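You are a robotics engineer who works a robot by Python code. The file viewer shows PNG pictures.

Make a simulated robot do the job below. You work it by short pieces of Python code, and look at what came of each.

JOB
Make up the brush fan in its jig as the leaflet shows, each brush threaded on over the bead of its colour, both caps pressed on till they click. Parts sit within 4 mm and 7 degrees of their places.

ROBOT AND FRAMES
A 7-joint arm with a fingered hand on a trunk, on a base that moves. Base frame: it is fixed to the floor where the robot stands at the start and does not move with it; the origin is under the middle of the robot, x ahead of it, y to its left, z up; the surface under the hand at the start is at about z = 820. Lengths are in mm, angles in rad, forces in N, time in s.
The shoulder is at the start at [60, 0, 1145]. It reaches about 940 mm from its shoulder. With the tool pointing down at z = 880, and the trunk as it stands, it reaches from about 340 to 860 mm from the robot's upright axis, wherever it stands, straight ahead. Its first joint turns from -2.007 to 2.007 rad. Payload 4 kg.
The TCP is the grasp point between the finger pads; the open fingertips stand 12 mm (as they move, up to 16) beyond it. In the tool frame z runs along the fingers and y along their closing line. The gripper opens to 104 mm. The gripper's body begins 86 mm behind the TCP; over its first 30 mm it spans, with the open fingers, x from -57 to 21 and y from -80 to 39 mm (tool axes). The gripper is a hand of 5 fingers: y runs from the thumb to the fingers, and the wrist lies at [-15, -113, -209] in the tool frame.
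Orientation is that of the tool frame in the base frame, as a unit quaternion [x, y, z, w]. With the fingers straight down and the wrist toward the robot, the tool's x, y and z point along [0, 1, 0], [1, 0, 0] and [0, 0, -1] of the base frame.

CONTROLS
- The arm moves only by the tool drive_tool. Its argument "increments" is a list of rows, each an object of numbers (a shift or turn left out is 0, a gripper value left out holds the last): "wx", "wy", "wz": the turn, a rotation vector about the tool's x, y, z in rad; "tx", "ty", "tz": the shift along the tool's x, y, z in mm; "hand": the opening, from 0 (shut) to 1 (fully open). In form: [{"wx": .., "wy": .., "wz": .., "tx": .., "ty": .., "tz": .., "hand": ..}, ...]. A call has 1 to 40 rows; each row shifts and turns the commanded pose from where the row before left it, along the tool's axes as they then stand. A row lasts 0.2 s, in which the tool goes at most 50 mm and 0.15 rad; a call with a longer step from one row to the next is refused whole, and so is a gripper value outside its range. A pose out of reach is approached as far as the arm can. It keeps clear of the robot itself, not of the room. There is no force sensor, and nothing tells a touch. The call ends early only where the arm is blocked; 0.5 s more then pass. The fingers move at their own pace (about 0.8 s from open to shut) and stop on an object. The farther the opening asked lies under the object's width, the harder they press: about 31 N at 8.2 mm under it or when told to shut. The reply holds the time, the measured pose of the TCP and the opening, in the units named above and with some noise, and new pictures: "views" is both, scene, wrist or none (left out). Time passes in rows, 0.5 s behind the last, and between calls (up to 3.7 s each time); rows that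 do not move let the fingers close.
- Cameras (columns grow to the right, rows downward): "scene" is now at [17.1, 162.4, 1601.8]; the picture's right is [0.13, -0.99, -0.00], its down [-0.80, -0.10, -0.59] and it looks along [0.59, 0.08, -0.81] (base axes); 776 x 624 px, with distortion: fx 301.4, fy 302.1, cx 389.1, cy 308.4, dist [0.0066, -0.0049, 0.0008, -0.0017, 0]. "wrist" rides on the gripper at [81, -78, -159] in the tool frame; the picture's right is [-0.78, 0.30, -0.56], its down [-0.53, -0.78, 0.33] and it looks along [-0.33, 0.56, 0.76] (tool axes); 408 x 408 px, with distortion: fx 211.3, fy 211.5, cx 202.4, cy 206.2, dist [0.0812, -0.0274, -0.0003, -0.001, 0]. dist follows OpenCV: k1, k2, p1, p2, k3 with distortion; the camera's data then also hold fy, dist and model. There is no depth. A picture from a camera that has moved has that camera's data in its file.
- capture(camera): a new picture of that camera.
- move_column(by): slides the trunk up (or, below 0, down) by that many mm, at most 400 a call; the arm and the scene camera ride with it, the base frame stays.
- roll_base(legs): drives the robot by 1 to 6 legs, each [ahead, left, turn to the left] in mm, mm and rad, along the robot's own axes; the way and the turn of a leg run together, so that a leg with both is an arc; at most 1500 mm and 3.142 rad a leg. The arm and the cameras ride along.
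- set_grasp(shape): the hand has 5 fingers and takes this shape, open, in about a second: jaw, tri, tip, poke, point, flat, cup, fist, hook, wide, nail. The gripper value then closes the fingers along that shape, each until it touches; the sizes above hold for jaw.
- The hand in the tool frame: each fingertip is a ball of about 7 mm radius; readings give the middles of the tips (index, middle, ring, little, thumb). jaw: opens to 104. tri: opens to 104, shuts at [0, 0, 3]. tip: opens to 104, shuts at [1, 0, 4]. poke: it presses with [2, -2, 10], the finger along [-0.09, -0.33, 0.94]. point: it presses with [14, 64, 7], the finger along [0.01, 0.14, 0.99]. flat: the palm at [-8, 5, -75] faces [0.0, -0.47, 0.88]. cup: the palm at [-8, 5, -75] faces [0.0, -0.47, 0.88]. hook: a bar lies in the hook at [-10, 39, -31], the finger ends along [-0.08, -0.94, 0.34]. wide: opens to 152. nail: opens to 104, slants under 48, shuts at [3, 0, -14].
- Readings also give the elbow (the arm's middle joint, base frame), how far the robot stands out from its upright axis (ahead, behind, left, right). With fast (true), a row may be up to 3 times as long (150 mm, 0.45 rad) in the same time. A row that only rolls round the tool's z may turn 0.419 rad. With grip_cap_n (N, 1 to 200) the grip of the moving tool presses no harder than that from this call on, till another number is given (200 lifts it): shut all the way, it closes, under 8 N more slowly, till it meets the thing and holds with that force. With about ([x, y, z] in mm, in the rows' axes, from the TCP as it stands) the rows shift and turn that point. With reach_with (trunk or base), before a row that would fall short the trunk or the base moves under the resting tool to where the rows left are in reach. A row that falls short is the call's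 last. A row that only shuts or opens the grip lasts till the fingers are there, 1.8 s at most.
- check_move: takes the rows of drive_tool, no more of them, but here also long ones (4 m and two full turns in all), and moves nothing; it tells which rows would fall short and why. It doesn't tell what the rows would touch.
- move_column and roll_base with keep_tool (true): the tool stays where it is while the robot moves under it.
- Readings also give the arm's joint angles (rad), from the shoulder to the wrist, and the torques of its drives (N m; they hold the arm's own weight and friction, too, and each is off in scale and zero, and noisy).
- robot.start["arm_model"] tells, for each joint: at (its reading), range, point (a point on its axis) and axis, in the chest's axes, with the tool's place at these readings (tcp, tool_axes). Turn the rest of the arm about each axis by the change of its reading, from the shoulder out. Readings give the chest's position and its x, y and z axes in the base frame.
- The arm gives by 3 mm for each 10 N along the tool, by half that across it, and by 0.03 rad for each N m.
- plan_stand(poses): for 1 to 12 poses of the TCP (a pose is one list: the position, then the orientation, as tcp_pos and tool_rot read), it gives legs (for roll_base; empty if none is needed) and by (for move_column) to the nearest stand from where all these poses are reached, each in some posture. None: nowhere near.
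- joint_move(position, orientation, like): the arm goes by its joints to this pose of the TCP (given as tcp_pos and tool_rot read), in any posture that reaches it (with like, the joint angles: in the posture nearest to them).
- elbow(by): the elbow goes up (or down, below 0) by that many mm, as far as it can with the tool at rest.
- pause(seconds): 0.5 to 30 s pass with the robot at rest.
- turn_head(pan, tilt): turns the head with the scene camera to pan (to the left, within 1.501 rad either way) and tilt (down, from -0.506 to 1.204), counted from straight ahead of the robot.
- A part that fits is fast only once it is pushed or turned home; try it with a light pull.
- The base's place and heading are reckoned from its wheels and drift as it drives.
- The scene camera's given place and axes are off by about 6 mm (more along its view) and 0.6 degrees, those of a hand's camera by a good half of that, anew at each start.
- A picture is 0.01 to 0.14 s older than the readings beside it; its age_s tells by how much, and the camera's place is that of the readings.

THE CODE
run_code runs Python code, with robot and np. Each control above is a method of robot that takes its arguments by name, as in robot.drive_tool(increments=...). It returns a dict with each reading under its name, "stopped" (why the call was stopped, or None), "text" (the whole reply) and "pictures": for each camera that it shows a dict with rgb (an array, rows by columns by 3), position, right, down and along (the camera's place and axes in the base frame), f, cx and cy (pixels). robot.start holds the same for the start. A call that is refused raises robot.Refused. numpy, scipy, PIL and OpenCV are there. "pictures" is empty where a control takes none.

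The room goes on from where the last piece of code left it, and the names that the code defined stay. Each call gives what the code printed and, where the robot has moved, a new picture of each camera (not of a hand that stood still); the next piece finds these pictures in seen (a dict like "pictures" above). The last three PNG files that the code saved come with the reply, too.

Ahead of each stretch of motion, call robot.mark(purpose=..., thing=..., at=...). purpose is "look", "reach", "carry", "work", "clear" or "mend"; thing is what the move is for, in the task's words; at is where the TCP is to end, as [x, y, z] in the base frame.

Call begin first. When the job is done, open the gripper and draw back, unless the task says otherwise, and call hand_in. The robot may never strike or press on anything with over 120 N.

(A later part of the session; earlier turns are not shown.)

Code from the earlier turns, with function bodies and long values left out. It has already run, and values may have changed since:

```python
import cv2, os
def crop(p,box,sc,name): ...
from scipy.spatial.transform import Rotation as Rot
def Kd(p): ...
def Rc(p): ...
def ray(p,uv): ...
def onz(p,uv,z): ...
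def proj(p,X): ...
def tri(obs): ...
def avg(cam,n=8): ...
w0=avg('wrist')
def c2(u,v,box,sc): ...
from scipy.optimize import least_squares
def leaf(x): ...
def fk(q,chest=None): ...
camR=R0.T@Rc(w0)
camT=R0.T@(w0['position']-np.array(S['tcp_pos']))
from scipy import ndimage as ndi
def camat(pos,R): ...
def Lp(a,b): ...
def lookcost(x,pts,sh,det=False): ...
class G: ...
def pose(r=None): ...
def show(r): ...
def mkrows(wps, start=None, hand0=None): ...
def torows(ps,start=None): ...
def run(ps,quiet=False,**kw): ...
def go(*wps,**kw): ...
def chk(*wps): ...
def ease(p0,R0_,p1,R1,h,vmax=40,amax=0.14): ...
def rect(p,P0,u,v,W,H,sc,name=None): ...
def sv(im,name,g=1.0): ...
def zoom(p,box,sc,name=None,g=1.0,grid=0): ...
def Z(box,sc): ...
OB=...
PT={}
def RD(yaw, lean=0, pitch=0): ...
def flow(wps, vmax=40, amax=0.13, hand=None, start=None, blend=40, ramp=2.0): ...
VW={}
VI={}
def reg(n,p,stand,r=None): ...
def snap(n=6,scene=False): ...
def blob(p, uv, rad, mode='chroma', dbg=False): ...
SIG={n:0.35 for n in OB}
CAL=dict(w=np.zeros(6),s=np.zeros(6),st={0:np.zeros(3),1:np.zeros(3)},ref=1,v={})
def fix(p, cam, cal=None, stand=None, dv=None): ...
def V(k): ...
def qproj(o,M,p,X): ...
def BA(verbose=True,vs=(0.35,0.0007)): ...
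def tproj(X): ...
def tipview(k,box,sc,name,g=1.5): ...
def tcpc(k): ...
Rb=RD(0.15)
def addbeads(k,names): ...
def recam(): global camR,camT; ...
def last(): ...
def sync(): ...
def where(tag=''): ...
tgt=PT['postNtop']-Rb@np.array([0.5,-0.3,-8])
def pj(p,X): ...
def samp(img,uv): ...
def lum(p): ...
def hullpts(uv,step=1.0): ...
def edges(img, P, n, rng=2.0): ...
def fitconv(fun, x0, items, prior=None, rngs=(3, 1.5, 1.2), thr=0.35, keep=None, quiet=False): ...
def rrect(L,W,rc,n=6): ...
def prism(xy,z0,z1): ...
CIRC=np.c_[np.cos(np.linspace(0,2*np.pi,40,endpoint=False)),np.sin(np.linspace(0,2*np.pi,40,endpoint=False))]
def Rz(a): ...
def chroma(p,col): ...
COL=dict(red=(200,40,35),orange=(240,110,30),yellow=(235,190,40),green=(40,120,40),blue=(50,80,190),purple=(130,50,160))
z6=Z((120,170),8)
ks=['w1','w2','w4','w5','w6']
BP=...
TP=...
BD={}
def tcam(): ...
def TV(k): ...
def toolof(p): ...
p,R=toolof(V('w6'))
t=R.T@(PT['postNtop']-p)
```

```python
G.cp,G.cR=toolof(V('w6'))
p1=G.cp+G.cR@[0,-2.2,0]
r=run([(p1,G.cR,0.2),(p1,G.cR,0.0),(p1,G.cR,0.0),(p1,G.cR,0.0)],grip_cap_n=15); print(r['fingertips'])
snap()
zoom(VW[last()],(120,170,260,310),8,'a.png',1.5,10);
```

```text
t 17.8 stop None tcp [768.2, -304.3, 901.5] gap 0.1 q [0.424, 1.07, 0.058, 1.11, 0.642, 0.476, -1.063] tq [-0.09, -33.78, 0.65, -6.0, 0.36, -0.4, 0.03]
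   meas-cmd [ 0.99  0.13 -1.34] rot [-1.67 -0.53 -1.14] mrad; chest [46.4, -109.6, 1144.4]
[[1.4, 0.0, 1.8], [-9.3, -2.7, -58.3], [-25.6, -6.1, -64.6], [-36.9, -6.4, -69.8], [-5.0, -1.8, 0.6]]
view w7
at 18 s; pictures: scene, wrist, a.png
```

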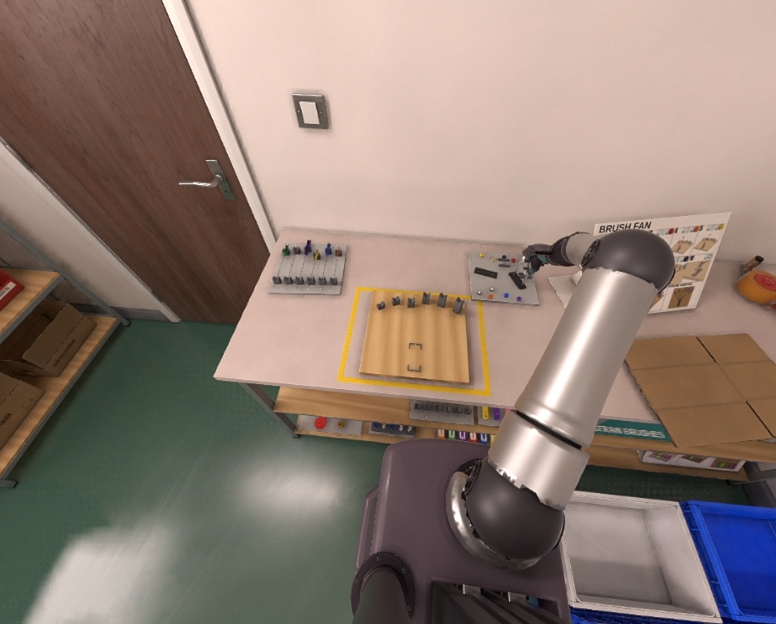

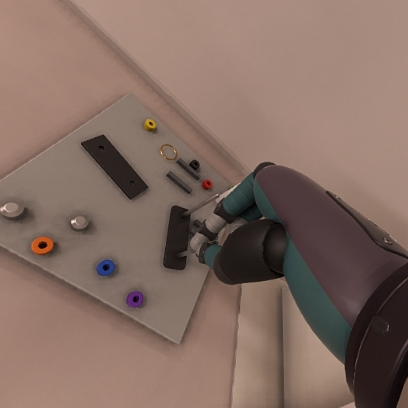

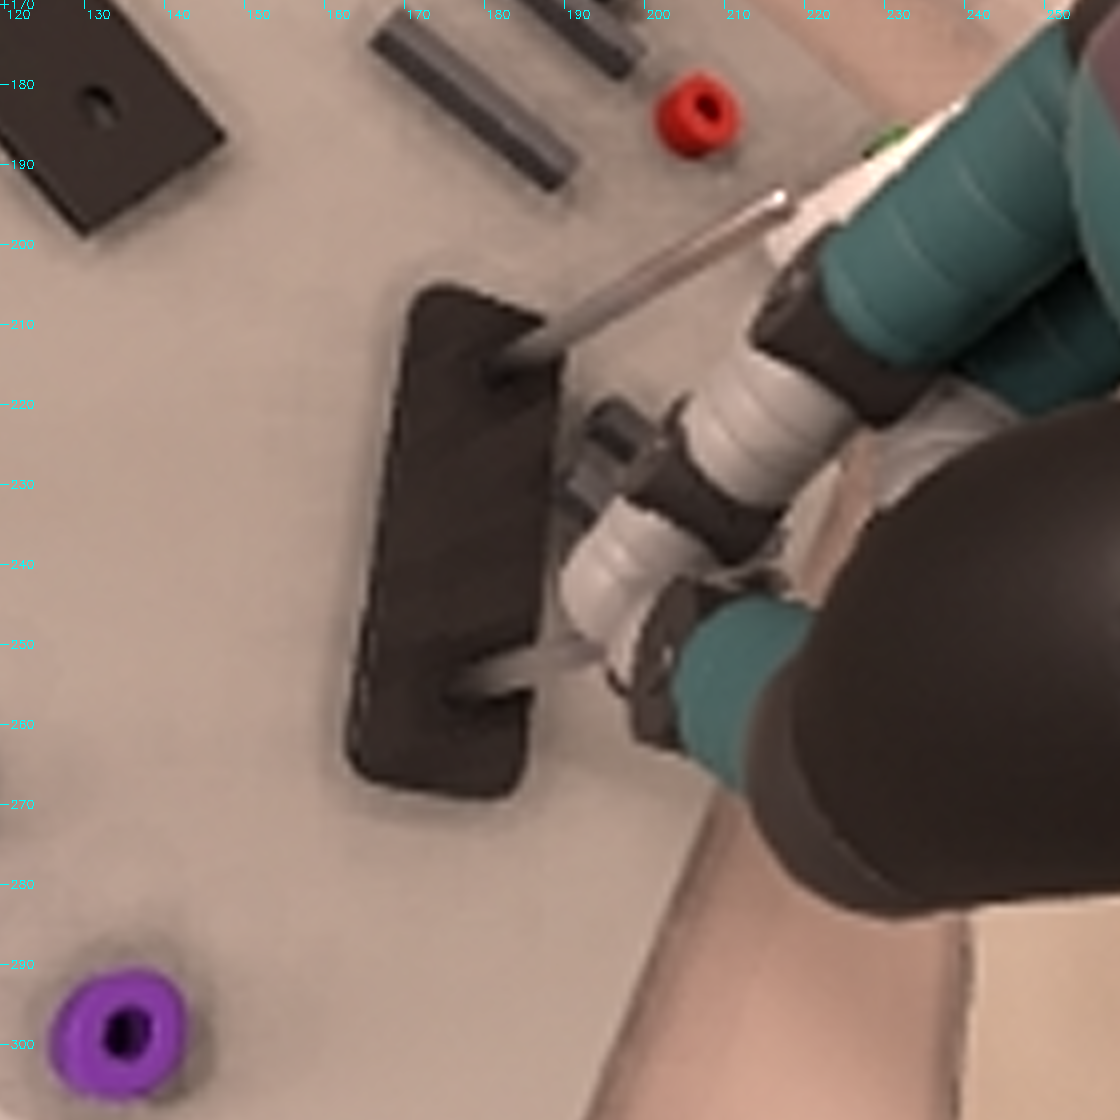

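```python
addbeads('w7',['yellow','red','blue','purple','orange'])
z7=Z((120,170),8); OB['tpC']['w7']=z7(86,241);OB['tpD']['w7']=z7(229,136);OB['holeR']['w7']=z7(100,105)
BA(False,vs=(1.0,0.0015))
p7=V('w7')
def plate6(x,L=77.8,W=27.8,rc=6,t=3): return prism(rrect(L,W,rc),0,t)@Rot.from_rotvec([x[3],x[4],0]).as_matrix().T@Rz(x[5]).T+x[:3]
c=onz(p7,z7(455,545),832); print(c)
x=fitconv(lambda x,j:[plate6(x)],np.r_[c[:2],830.5,0,0,.48],[(p7,[-lum(p7)])],prior=np.array([9,9,3,.1,.1,1]),rngs=(4,3,2,1.2)); print(x)
Rp=Rz(x[5])@Rot.from_rotvec([x[3],x[4],0]).as_matrix(); p,R=toolof(p7)
im=zoom(p7,(150,180,240,280),12,None,1.6,10); 
def dot(im,uv,box,sc,col=(0,255,0),r=2):
    for q in np.array(uv).reshape(-1,2): cv2.circle(im,tuple(((q-np.array(box[:2])+.5)*sc).round().astype(int).tolist()),r,col,-1)
for s in(-1,1):
    L=np.array([x[:3]+Rp@[25*s,0,z] for z in np.linspace(3,80,12)]); dot(im,pj(p7,L),(150,180),12); print(s,L[0],L[-1],'tool',R.T@(L[-1]-p),R.T@(L[-2]-p))
dot(im,pj(p7,plate6(x)),(150,180),12,(255,0,0)); dot(im,tproj([G.last['fingertips'][0],G.last['fingertips'][4]]),(150,180),12,(0,0,255),4)
sv(im,'a.png')
s7=avg('scene'); zoom(s7,(490,230,570,310),12,'b.png',1.2);
```

```text
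yellow [-0.07  0.51]; red [0.03 0.34]; blue [0.1  0.73]; purple [0.03 0.7 ]; orange [-0.13  0.8 ]; 
w [-0.11  1.16  3.32 -2.23  2.63  5.3 ] sd [0.59 0.58 1.1  1.97 2.38 2.99]
s [ 4.4  -1.12 -6.51 -6.36  8.49 -5.76] {0: array([ 0.34, -1.67,  2.04]), 1: array([0., 0., 0.])}
s0 rms 0.02 dv [ 0.03 -0.06 -0.04 -0.08  0.1  -0.26] []
s1 rms 0.22 dv [-0.02 -0.1   0.13 -0.27  0.06  0.26] []
w0 rms 0.18 dv [-0.01 -0.01 -0.11  0.1   0.05  0.41] []
w1 rms 0.18 dv [ 0.16 -0.34  0.32 -0.04  0.36 -1.22] []
w2 rms 0.16 dv [-0.09 -0.05  0.09  0.15  0.23 -0.46] []
w4 rms 0.15 dv [-0.72 -0.12 -0.75 -0.47  0.91 -0.19] []
w5 rms 0.17 dv [-0.3   0.04 -0.06 -0.33 -0.65  2.  ] []
w6 rms 0.09 dv [ 0.65  0.39  0.36  0.28 -0.83 -0.58] []
w7 rms 0.11 dv [ 0.29  0.26  0.02  0.35 -0.35 -0.28] []
[ 793.86 -303.57  832.  ]
fit n 143 med px 0.10
[ 797.29 -303.79  829.7     0.01   -0.      0.43]
-1 [ 774.57 -314.24  832.68] [ 774.88 -315.04  909.68] tool [-11.26   6.1   -7.05] [-11.19   6.05  -0.05]
1 [ 820.02 -293.4   832.72] [ 820.33 -294.21  909.72] tool [ 2.61 54.14 -6.82] [ 2.68 54.08  0.18]
at 18 s; pictures: a.png, b.png
```

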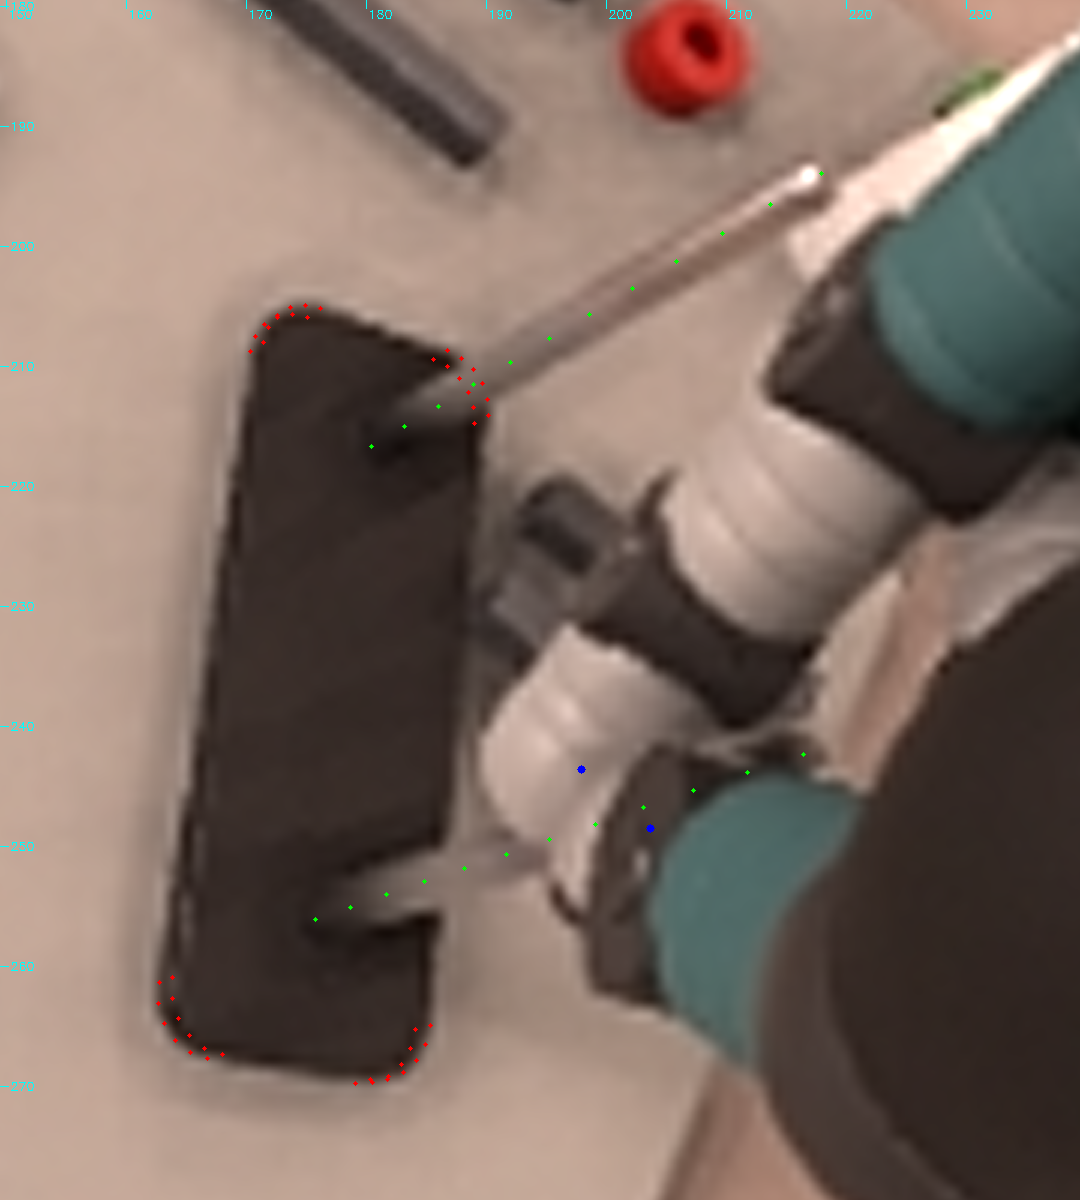

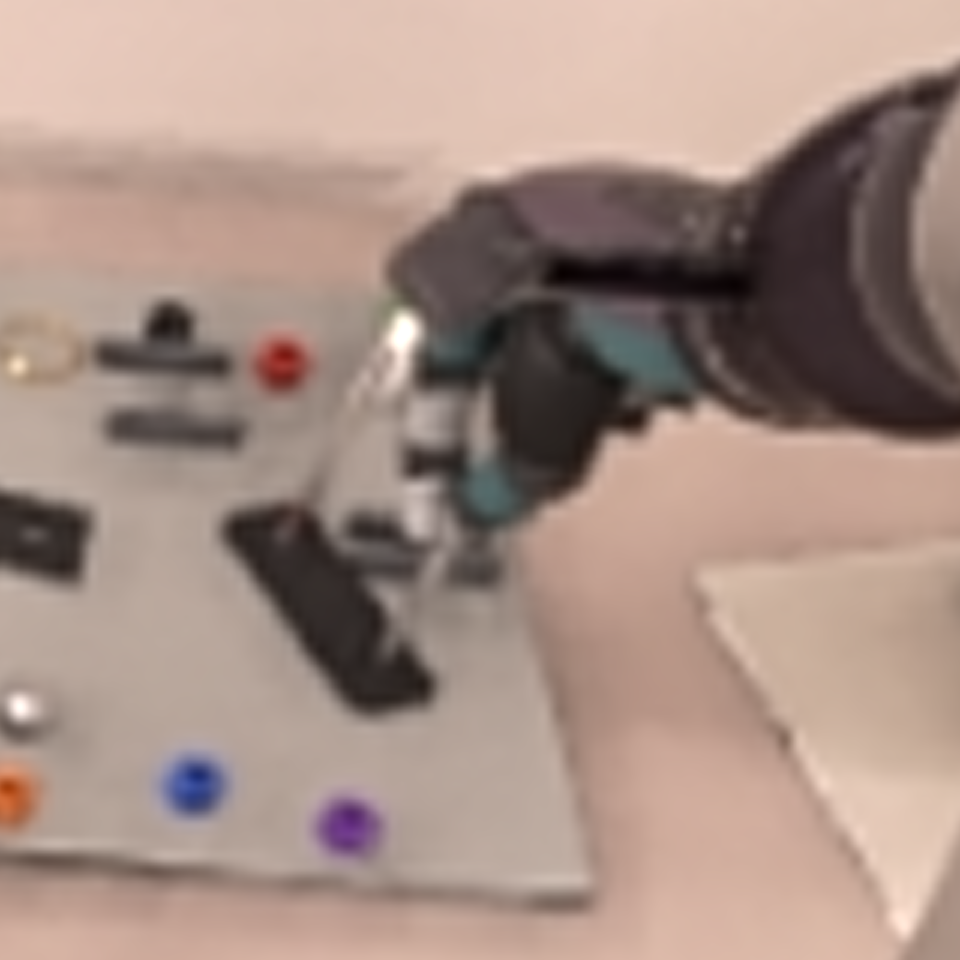

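```python
BPx=x.copy(); Rb=RD(BPx[5]); cen=np.array([BPx[0],BPx[1],910.2])
G.cp,G.cR=toolof(V('w7'))
robot.mark(purpose='mend',thing='post plate',at=[797,-304,902])
p0=G.cp.copy(); R_=G.cR.copy()
ps=[(p0,R_,0.14),(p0,R_,0.14)]+flow([(p0+[0,0,26],R_,0.14),(cen+[0,0,19],Rb,0.70)],vmax=14,amax=.1,blend=8)
r=run(ps); print(r['fingertips'])
snap(); where()
addbeads(last(),['yellow','red','blue','purple','orange'])
zoom(VW[last()],(120,170,260,330),7,'a.png',1.5,10);
```

```text
t 20.7 stop None tcp [796.2, -303.4, 930.0] gap 70.8 q [0.433, 1.178, 0.063, 0.803, 0.59, 0.798, -1.185] tq [-0.39, -35.32, 0.97, -6.69, 0.5, -0.19, -0.05]
   meas-cmd [-1.09  0.39  0.8 ] rot [ 1.08  1.68 -6.77] mrad; chest [46.6, -109.6, 1144.1]
[[0.1, 42.0, 4.1], [-8.7, -3.4, -47.0], [-24.2, -6.9, -55.8], [-36.2, -8.2, -62.0], [-0.5, -43.4, 3.6]]
view w8
 cam-tcp [ 796.2  -303.39  929.97] err [-1.08  0.4   0.77] rot err [-0.59  2.45 -4.39]
yellow [ 0.24 -0.77]; red [ 0.38 -0.58]; blue [ 0.14 -0.5 ]; purple [ 0.28 -0.36]; orange [-0.39 -0.73];
at 21 s; pictures: scene, wrist, a.png
```

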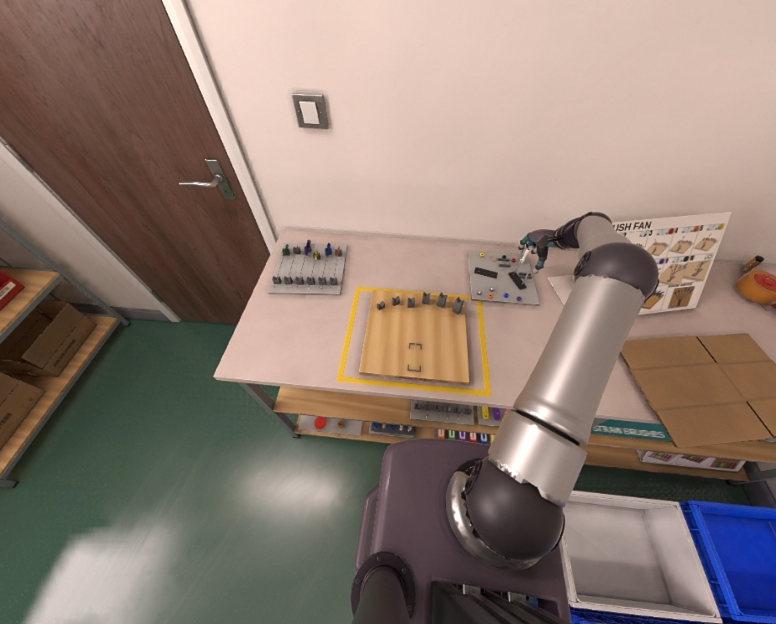

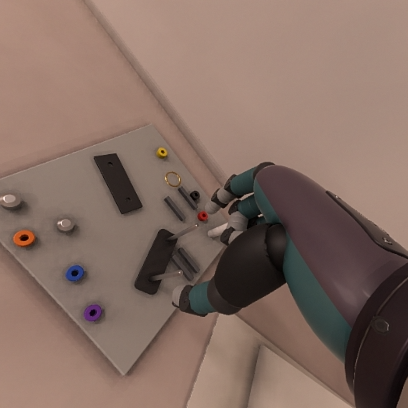

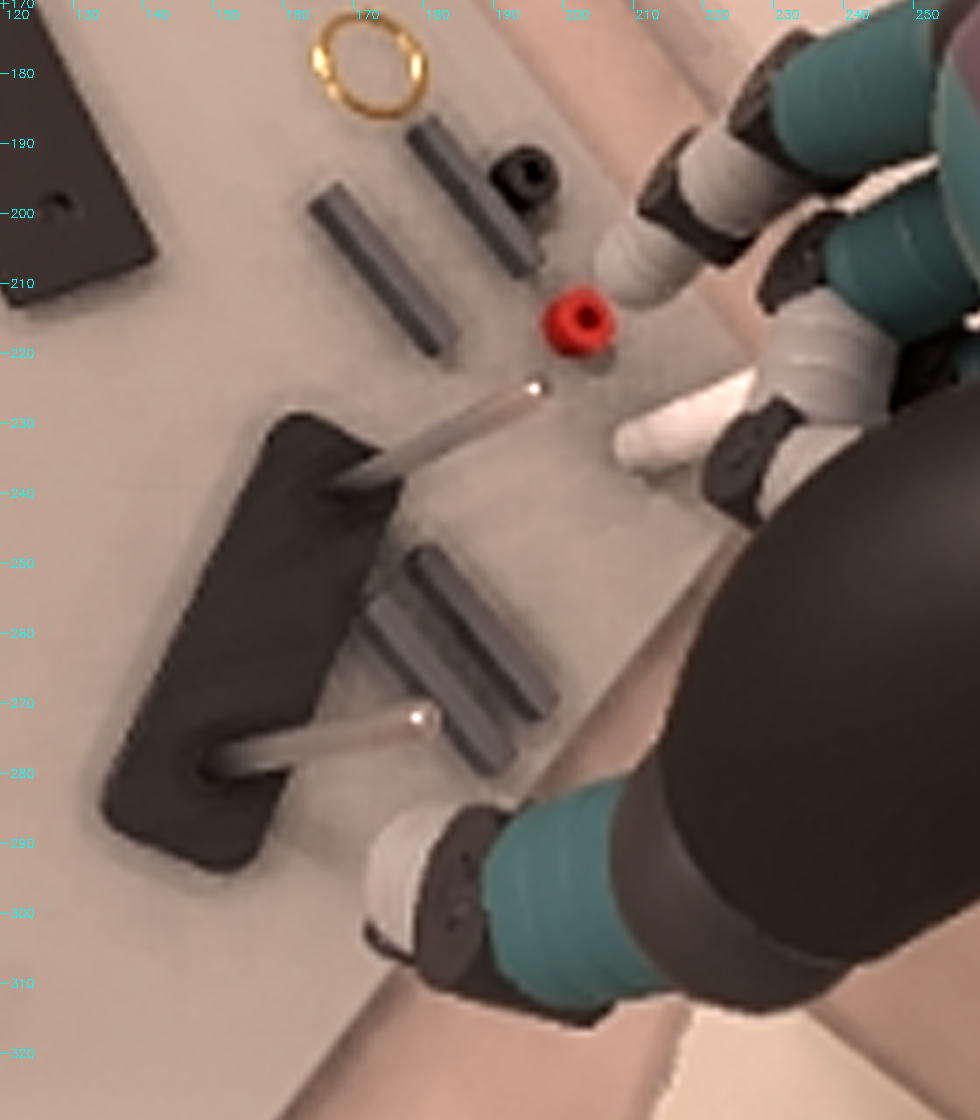

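```python
z8=Z((120,170),7); OB['tpC']['w8']=z8(12,309);OB['tpD']['w8']=z8(160,257);OB['holeR']['w8']=z8(58,207);OB['ring']['w8']=z8(370,65);OB['black']['w8']=z8(525,179)
OB['oldN']=OB.pop('postNtop');OB['oldF']=OB.pop('postFtop');PT['oldN']=PT['postNtop'];PT['oldF']=PT['postFtop'];SIG['oldN']=SIG['oldF']=.4
VS=(0.7,0.0013)
BA(False,vs=VS)
p8=V('w8')
x=fitconv(lambda x,j:[plate6(x)],BPx*[1,1,1,0,0,1]+[0,0,.8,0,0,0],[(p8,[-lum(p8)])],prior=np.array([9,9,.3,.001,.001,1])); print(x)
print(onz(p8,[z8(422,717),z8(538,389)],908.8))
p,R=toolof(p8); print(p)
cen=np.array([x[0],x[1],910.2]); Rb=RD(x[5]); G.cp,G.cR=p,R
tgt=cen-Rb@[-0.2,-0.6,-9]
r=run(flow([(tgt,Rb)],vmax=10))
snap(); addbeads(last(),['yellow','blue','purple','orange']); 
zoom(VW[last()],(120,170,260,330),7,'a.png',1.5,10);
```

```text
w [-0.17  1.08  3.18 -2.46  2.98  5.52] sd [0.55 0.55 1.05 1.75 2.19 2.72]
s [ 4.42 -1.08 -6.54 -6.07  8.66 -5.54] {0: array([ 0.32, -1.56,  2.19]), 1: array([0., 0., 0.])}
s0 rms 0.02 dv [ 0.01 -0.05 -0.02 -0.11  0.1  -0.27] []
s1 rms 0.22 dv [-0.   -0.03  0.06 -0.15  0.02  0.27] []
w0 rms 0.18 dv [ 0.    0.02 -0.04  0.12 -0.01  0.36] []
w1 rms 0.18 dv [ 0.12 -0.19  0.24  0.01  0.07 -1.03] []
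w2 rms 0.17 dv [-0.08 -0.01  0.08  0.18  0.13 -0.32] []
w4 rms 0.15 dv [-0.65 -0.12 -0.46 -0.4   1.15 -0.08] []
w5 rms 0.16 dv [-0.24  0.03  0.21 -0.27 -0.4   2.06] []
w6 rms 0.09 dv [ 0.62  0.37  0.56  0.3  -0.95 -0.35] []
w7 rms 0.12 dv [ 0.29  0.25  0.25  0.33 -0.39 -0.09] []
w8 rms 0.13 dv [-0.07 -0.27 -1.09 -0.27  0.17 -0.58] []
fit n 151 med px 0.12
[ 797.2  -303.54  830.29   -0.      0.      0.44]
[[ 774.26 -313.45  908.8 ]
 [ 819.39 -292.29  908.8 ]]
[ 796.08 -303.76  928.87]
t 22.3 stop None tcp [798.2, -302.1, 900.8] gap 70.8 q [0.44, 1.23, 0.084, 0.785, 0.593, 0.771, -1.225] tq [-0.41, -35.67, 0.75, -6.53, 0.49, -0.16, 0.07]
   meas-cmd [ 0.54  1.01 -0.4 ] rot [2.76 0.61 4.33] mrad; chest [46.6, -109.6, 1144.1]
view w9
yellow [-0.38 -0.74]; blue [-1.54 -0.93]; purple [-1.48 -0.67]; orange [-2.14 -1.46];
at 22 s; pictures: scene, wrist, a.png
```

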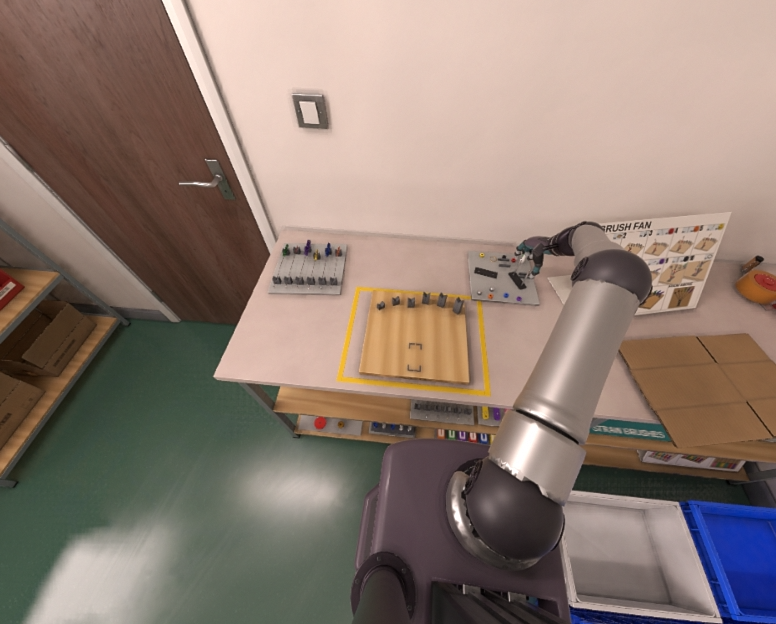

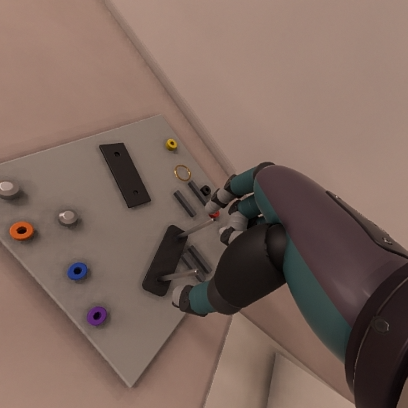

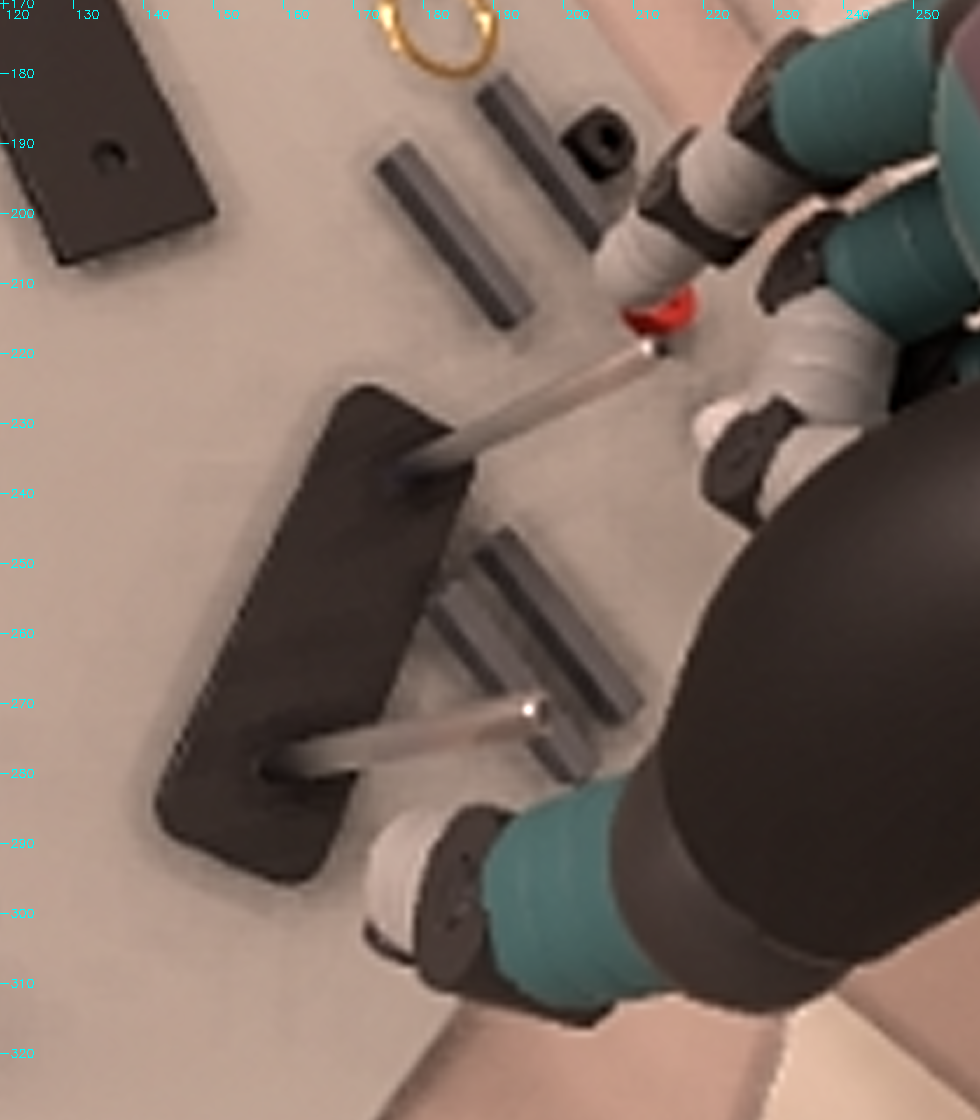

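```python
z9=z8; OB['tpC']['w9']=z9(60,269);OB['tpD']['w9']=z9(219,213);OB['holeR']['w9']=z9(110,157);OB['black']['w9']=z9(599,143)
OB['pN2']=dict(w8=z8(422,717),w9=z9(534,709));OB['pF2']=dict(w8=z8(538,389),w9=z9(652,347),w7=Z((150,180),12)(813,179));PT['pN2']=np.array([774.3,-313.5,909]);PT['pF2']=np.array([819.4,-292.3,909]);SIG['pN2']=SIG['pF2']=.4
recam();BA(False,vs=VS)
p9=V('w9');p,R=toolof(p9);print(p,pose()[0],tcpc('w9')[0])
x=fitconv(lambda x,j:[plate6(x)],x,[(p9,[-lum(p9)])],prior=np.array([9,9,1,.001,.001,1])); print(x)
for s in(-1,1): print(R.T@(x[:3]+Rz(x[5])@[25*s,0,68]-p))
print(PT['pN2'],PT['pF2'],R.T@(PT['pN2']-p),R.T@(PT['pF2']-p))
```

```text
[  81.57  -78.94 -158.58] [0.68 0.89 0.39] [[-0.78 -0.53 -0.33]
 [ 0.3  -0.78  0.56]
 [-0.56  0.33  0.76]]
w [-0.2   1.14  3.36 -1.95  3.12  4.91] sd [0.54 0.54 1.05 1.73 2.12 2.64]
s [ 4.86 -1.1  -6.61 -6.2   8.2  -5.96] {0: array([ 0.36, -1.5 ,  2.05]), 1: array([0., 0., 0.])}
s0 rms 0.03 dv [-0.   -0.06 -0.02 -0.12  0.11 -0.27] []
s1 rms 0.22 dv [ 0.01 -0.03  0.06 -0.14  0.01  0.27] []
w0 rms 0.18 dv [ 0.01  0.03 -0.06  0.16  0.06  0.34] []
w1 rms 0.19 dv [ 0.15 -0.16  0.25  0.11  0.1  -1.16] []
w2 rms 0.17 dv [-0.06  0.08  0.15  0.34  0.05 -0.43] []
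w4 rms 0.15 dv [-0.76  0.01 -0.39 -0.23  1.21 -0.16] []
w5 rms 0.16 dv [-0.32  0.19  0.33 -0.13 -0.33  1.92] []
w6 rms 0.10 dv [ 0.55  0.55  0.69  0.4  -0.84 -0.5 ] []
w7 rms 0.16 dv [ 0.24  0.5   0.41  0.15 -0.16 -0.18] []
w8 rms 0.14 dv [-0.21 -0.14 -1.04 -0.05  0.11 -0.76] []
w9 rms 0.14 dv [ 0.34 -1.18 -0.54 -0.56 -0.44  0.88] []
[ 797.72 -302.3   901.05] [ 798.2 -302.1  900.8] [ 797.27 -301.13  901.52]
fit n 164 med px 0.08
[ 797.31 -303.39  830.22   -0.      0.      0.44]
[ -0.79 -25.84   2.78]
[-0.85 24.16  2.88]
[ 774.53 -313.44  908.22] [ 813.17 -290.78  916.73] [ -0.2  -25.71  -7.21] [  3.86  18.92 -15.64]
at 22 s; pictures: none, as the robot has not moved
```

```python
OB.pop('pF2');OB.pop('pN2')
G.cp,G.cR=p,R
def close(cap,n=1,h=0.0):
    r=run([(G.cp,G.cR,h)]*n,grip_cap_n=cap); print(r['fingertips']); return r
r=close(7)
snap(); zoom(VW[last()],(120,170,260,330),7,'a.png',1.5,10);
```

```text
t 23.9 stop None tcp [798.2, -302.0, 900.9] gap 49.0 q [0.44, 1.23, 0.084, 0.785, 0.593, 0.771, -1.225] tq [0.14, -36.18, 0.94, -6.13, 0.54, -0.31, 0.01]
   meas-cmd [ 0.48  0.3  -0.15] rot [1.01 1.96 2.12] mrad; chest [46.5, -109.6, 1144.1]
[[-0.8, 30.3, 4.0], [-9.2, -4.0, -53.4], [-24.7, -6.9, -60.8], [-35.9, -8.4, -66.5], [0.2, -35.0, 3.1]]
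view w10
at 24 s; pictures: scene, wrist, a.png
```

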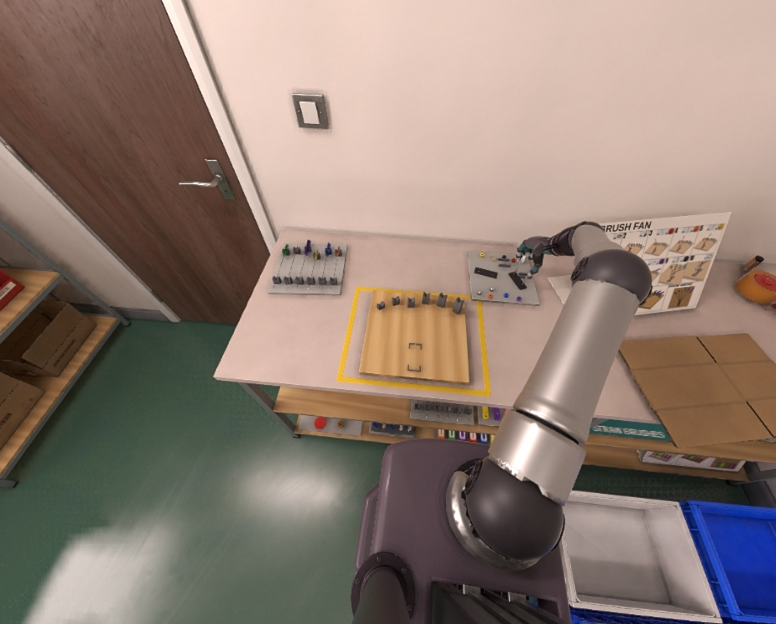

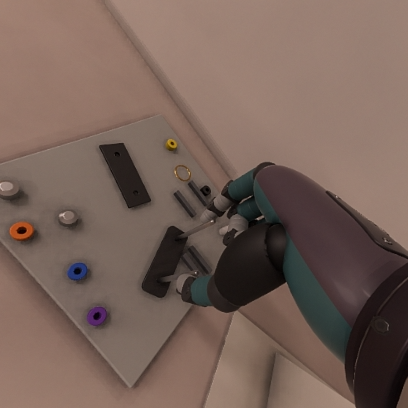

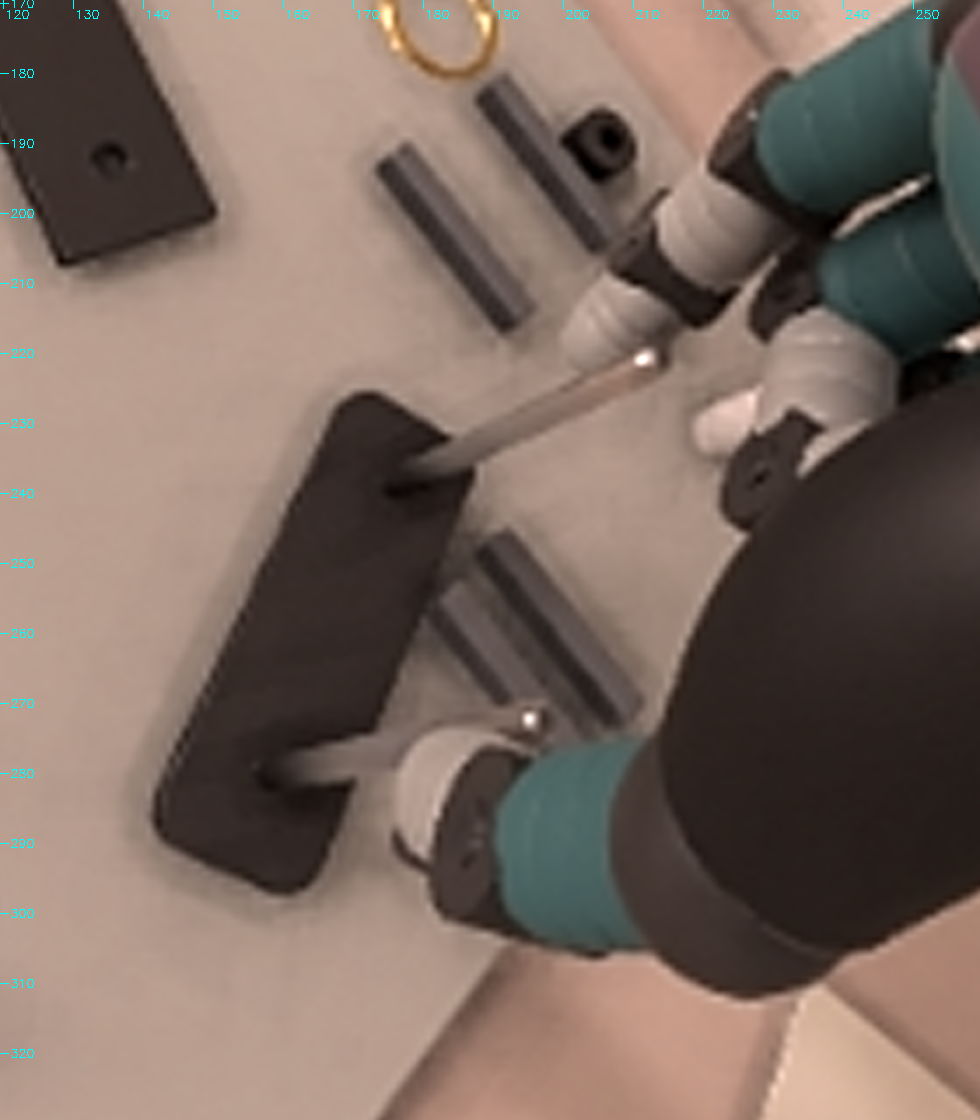

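```python
zoom(VW['s1'],(330,280,500,400),8,'a.png',1.1,10); zoom(VW['s0'],(298,228,388,295),14,'b.png',1.1,10); zoom(VW['w0'],(0,15,135,235),6,'c.png',1.5,10);
```

```text
at 24 s; pictures: a.png, b.png, c.png
```

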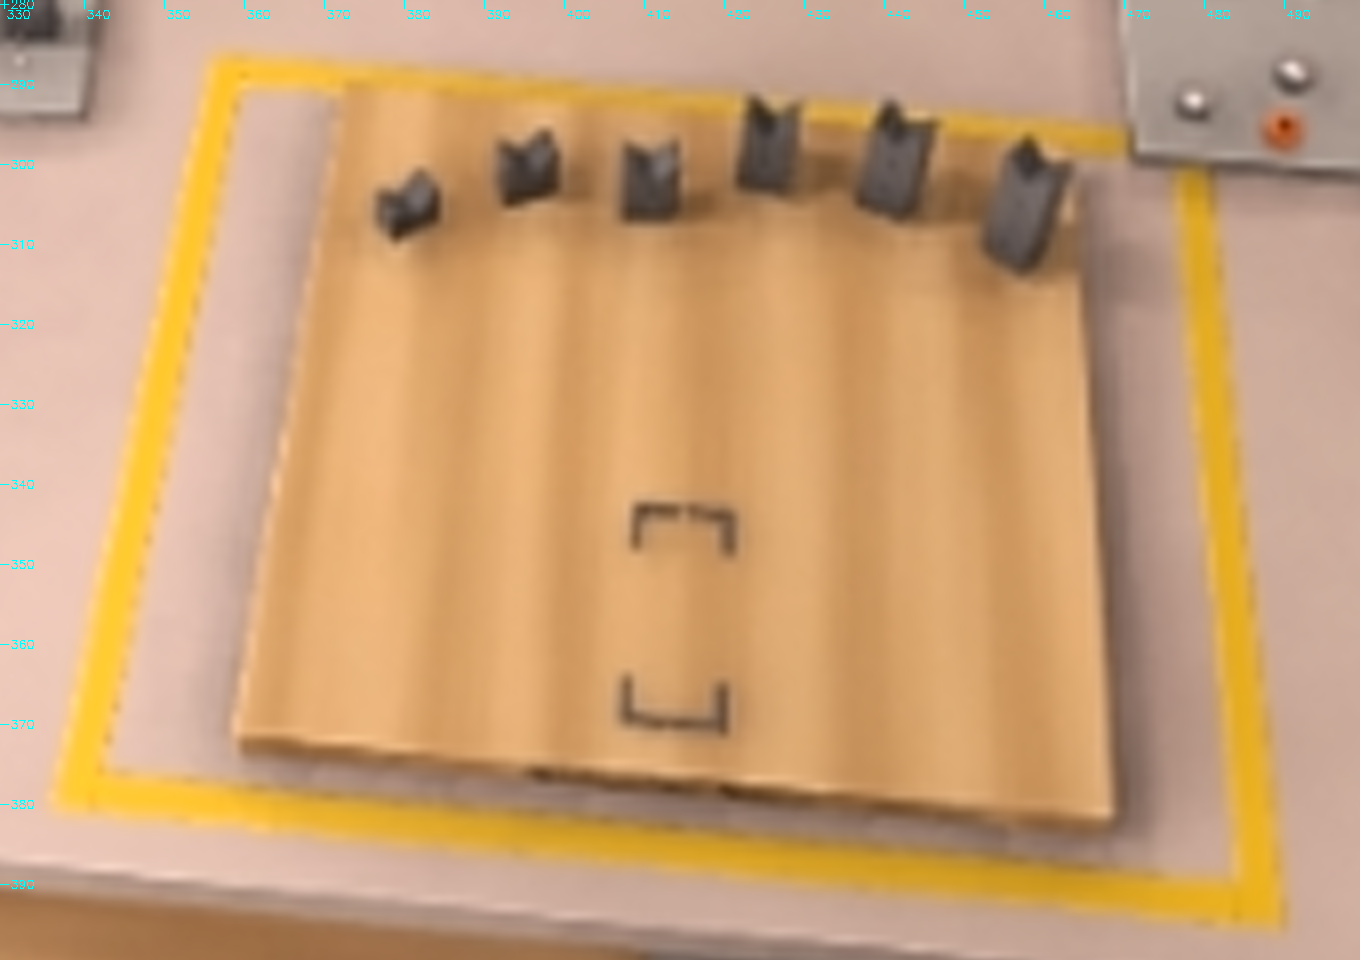

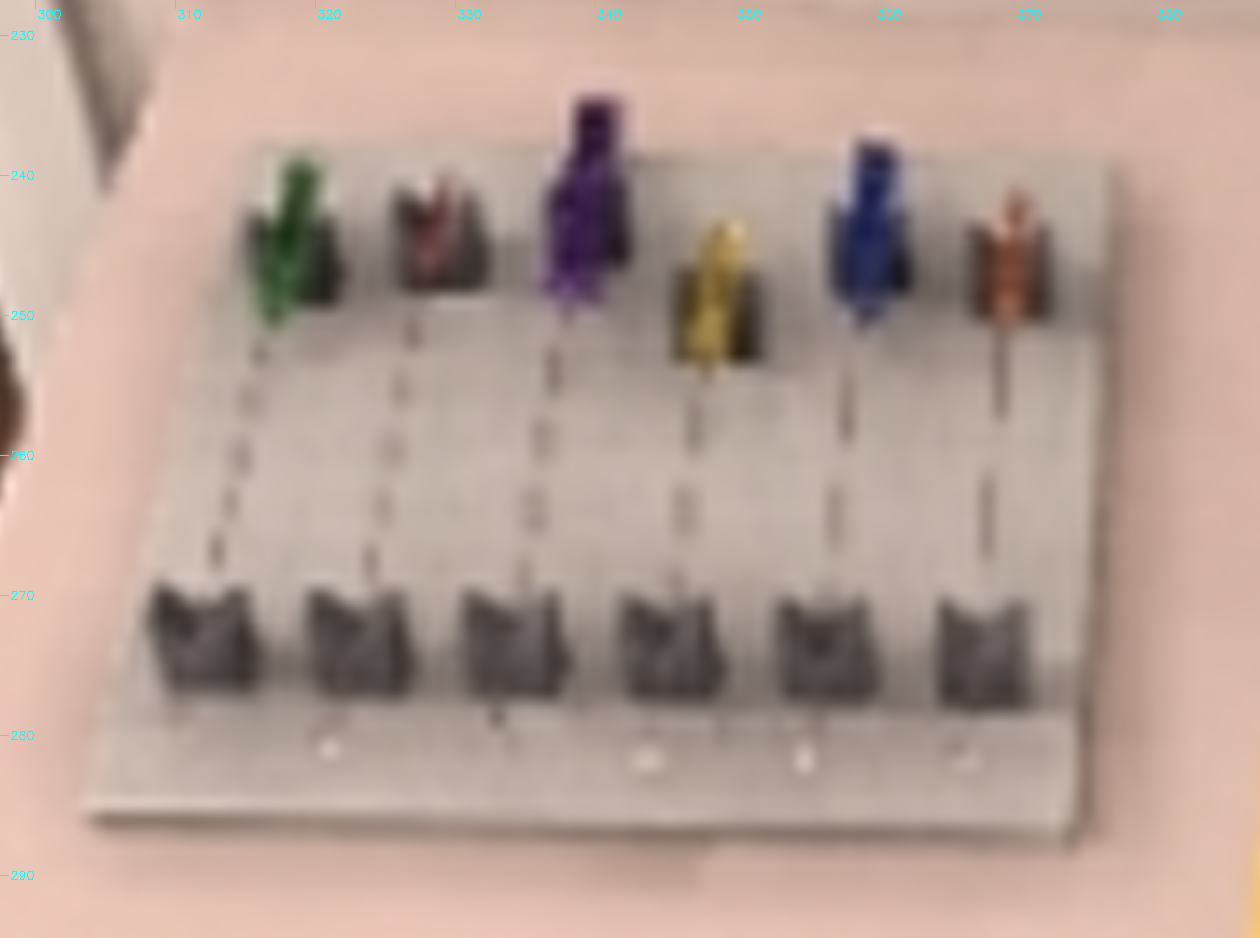

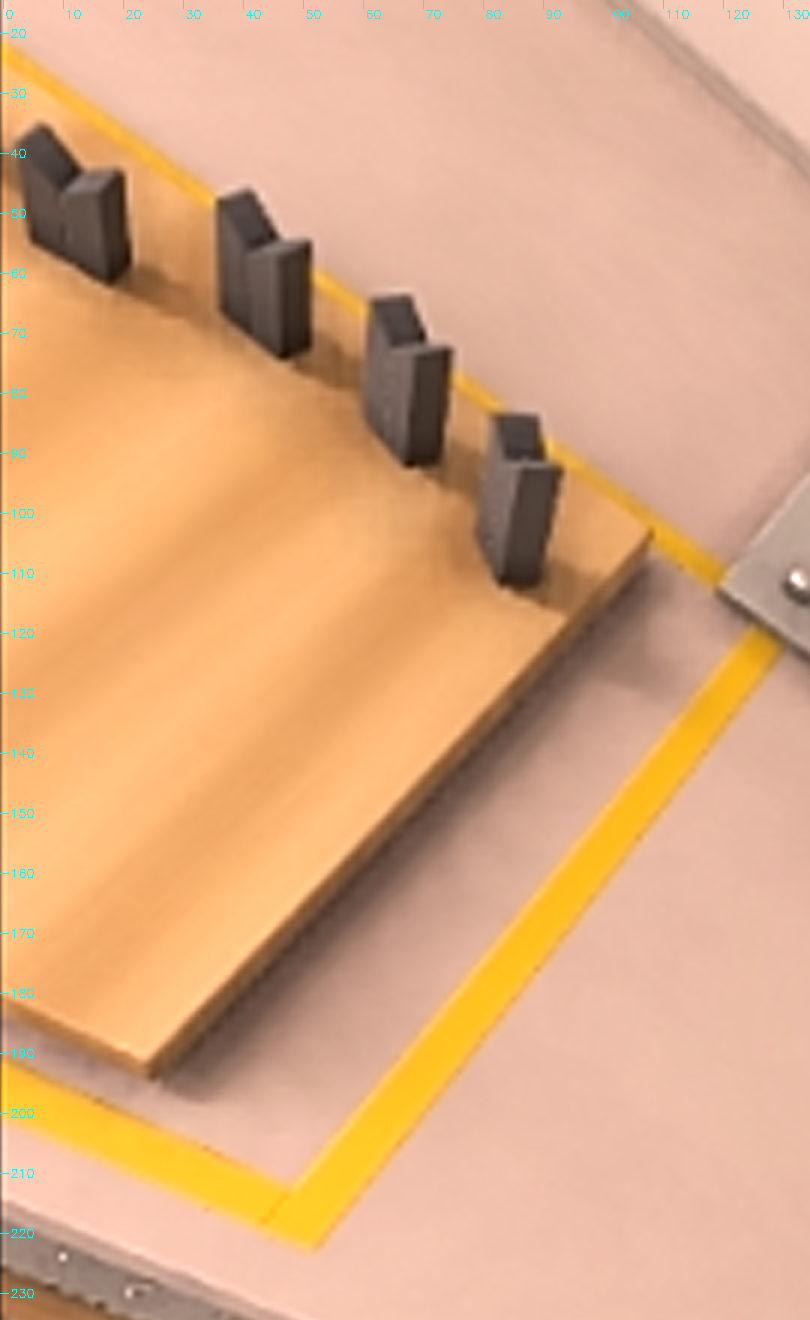

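```python
ya=Z((330,280),8); yb=Z((298,228),14); yc=Z((0,15),6); S0=V('s0');S1=V('s1');W0=V('w0')
print('jigNR',tri([(S1,ya(1113,815)),(W0,yc(148,1060))])); print('tape NR out',tri([(S1,ya(1285,925)),(W0,yc(316,1251))]))
print('tape NR in',tri([(S1,ya(1237,883)),(W0,yc(287,1186))]))
for n,a,b in [('purple foot',(1022,275),(505,588)),('blue foot',(900,220),(408,466)),('green foot',(785,197),(285,358)),('yellow foot',(676,221),(112,285)),('purple top',(1060,172),(522,464)),('yellow top',(678,150),(103,172))]: print(n,tri([(S1,ya(*a)),(W0,yc(*b))]))
ZJ=835
print('jig',onz(S1,[ya(*q) for q in [(235,735),(1113,815),(345,85)]],ZJ))
print('nest',onz(S1,[ya(*q) for q in [(638,510),(733,513),(724,726),(625,718)]],ZJ+1))
print('rests',onz(S1,[ya(*q) for q in [(410,222),(530,196),(651,213),(767,187),(888,207),(1012,255)]],ZJ))
print('btray',onz(S0,[yb(*q) for q in [(85,808),(1072,825),(1115,160),(250,143)]],830.4))
print('near rests foot',onz(S0,[yb(*q) for q in [(212,695),(365,698),(520,700),(675,702),(830,706),(985,712)]],830.4))
print('far rests foot',onz(S0,[yb(*q) for q in [(302,305),(447,293),(592,270),(721,364),(874,295),(1012,324)]],830.4))
print('eyes',onz(S0,[yb(*q) for q in [(330,748),(648,760),(805,759),(963,757)]],850))
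print('tips',onz(S0,[yb(*q) for q in [(303,160),(447,178),(598,100),(732,220),(877,142),(1020,192)]],850))
print('table edge',onz(S1,[ya(0,862),ya(1000,945)],821))
```

```text
jigNR (array([ 402.13, -130.31,  839.35]), [array([0.05, 0.29]), array([ 0.18, -0.41])])
tape NR out (array([ 379.87, -191.79,  818.58]), [array([0.12, 0.4 ]), array([ 0.18, -0.55])])
tape NR in (array([ 391.52, -175.11,  822.82]), [array([0.02, 0.06]), array([ 0.03, -0.09])])
purple foot (array([ 621.87, -100.26,  837.38]), [array([-0.04,  0.21]), array([ 0.19, -0.22])])
blue foot (array([642.29, -52.22, 837.25]), [array([-0.03,  0.14]), array([ 0.14, -0.15])])
green foot (array([646.76,  -6.25, 839.23]), [array([ 0.02, -0.09]), array([-0.09,  0.1 ])])
yellow foot (array([627.73,  35.93, 840.06]), [array([-0.01,  0.06]), array([ 0.06, -0.07])])
purple top (array([ 618.33, -100.57,  905.04]), [array([-0.25,  0.88]), array([ 0.9 , -0.97])])
yellow top (array([632.62,  38.61, 878.15]), [array([-0.05,  0.21]), array([ 0.24, -0.26])])
jig [[ 393.23  167.81  835.  ]
 [ 404.87 -131.2   835.  ]
 [ 682.11  177.36  835.  ]]
nest [[498.95  38.78 836.  ]
 [502.45   4.28 836.  ]
 [418.74   1.57 836.  ]
 [417.07  35.68 836.  ]]
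rests [[616.59 140.45 835.  ]
 [635.94  94.8  835.  ]
 [634.25  46.04 835.  ]
 [653.62   0.96 835.  ]
 [650.36 -47.65 835.  ]
 [633.56 -96.94 835.  ]]
btray [[628.95 518.98 830.4 ]
 [656.88 284.28 830.4 ]
 [891.39 310.54 830.4 ]
 [864.11 544.59 830.4 ]]
near rests foot [[668.21 499.07 830.4 ]
 [672.52 461.93 830.4 ]
 [677.22 424.36 830.4 ]
 [681.92 386.76 830.4 ]
 [685.99 349.   830.4 ]
 [689.41 311.13 830.4 ]]
far rests foot [[804.54 513.82 830.4 ]
 [814.45 477.25 830.4 ]
 [828.55 441.41 830.4 ]
 [798.67 400.15 830.4 ]
 [829.9  365.53 830.4 ]
 [824.3  327.52 830.4 ]]
eyes [[639.46 458.3  850.  ]
 [646.35 383.3  850.  ]
 [651.87 346.73 850.  ]
 [657.73 309.92 850.  ]]
tips [[838.23 519.16 850.  ]
 [836.88 479.88 850.  ]
 [872.77 447.53 850.  ]
 [831.82 402.3  850.  ]
 [867.13 370.44 850.  ]
 [853.33 329.5  850.  ]]
table edge [[343.55 239.76 821.  ]
 [360.2  -96.03 821.  ]]
at 24 s; pictures: none, as the robot has not moved
```

```python
zoom(VW['s0'],(250,355,640,470),4,'a.png',1.3,20); zoom(VW['s1'],(210,365,600,480),4,'b.png',1.3,20); zoom(VW['w0'],(0,205,240,408),6,'c.png',2.0,20)
for z in (900,1000,1045): print(z,onz(S0,[(388,443),(490,443),(360,520)],z))
```

```text
900 [[163.84 170.7  900.  ]
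 [193.79 -51.55 900.  ]
 [ 20.82 205.26 900.  ]]
1000 [[ 142.78  168.58 1000.  ]
 [ 168.49  -22.27 1000.  ]
 [  19.97  198.26 1000.  ]]
1045 [[ 133.31  167.62 1045.  ]
 [ 157.11   -9.1  1045.  ]
 [  19.58  195.1  1045.  ]]
at 24 s; pictures: a.png, b.png, c.png
```

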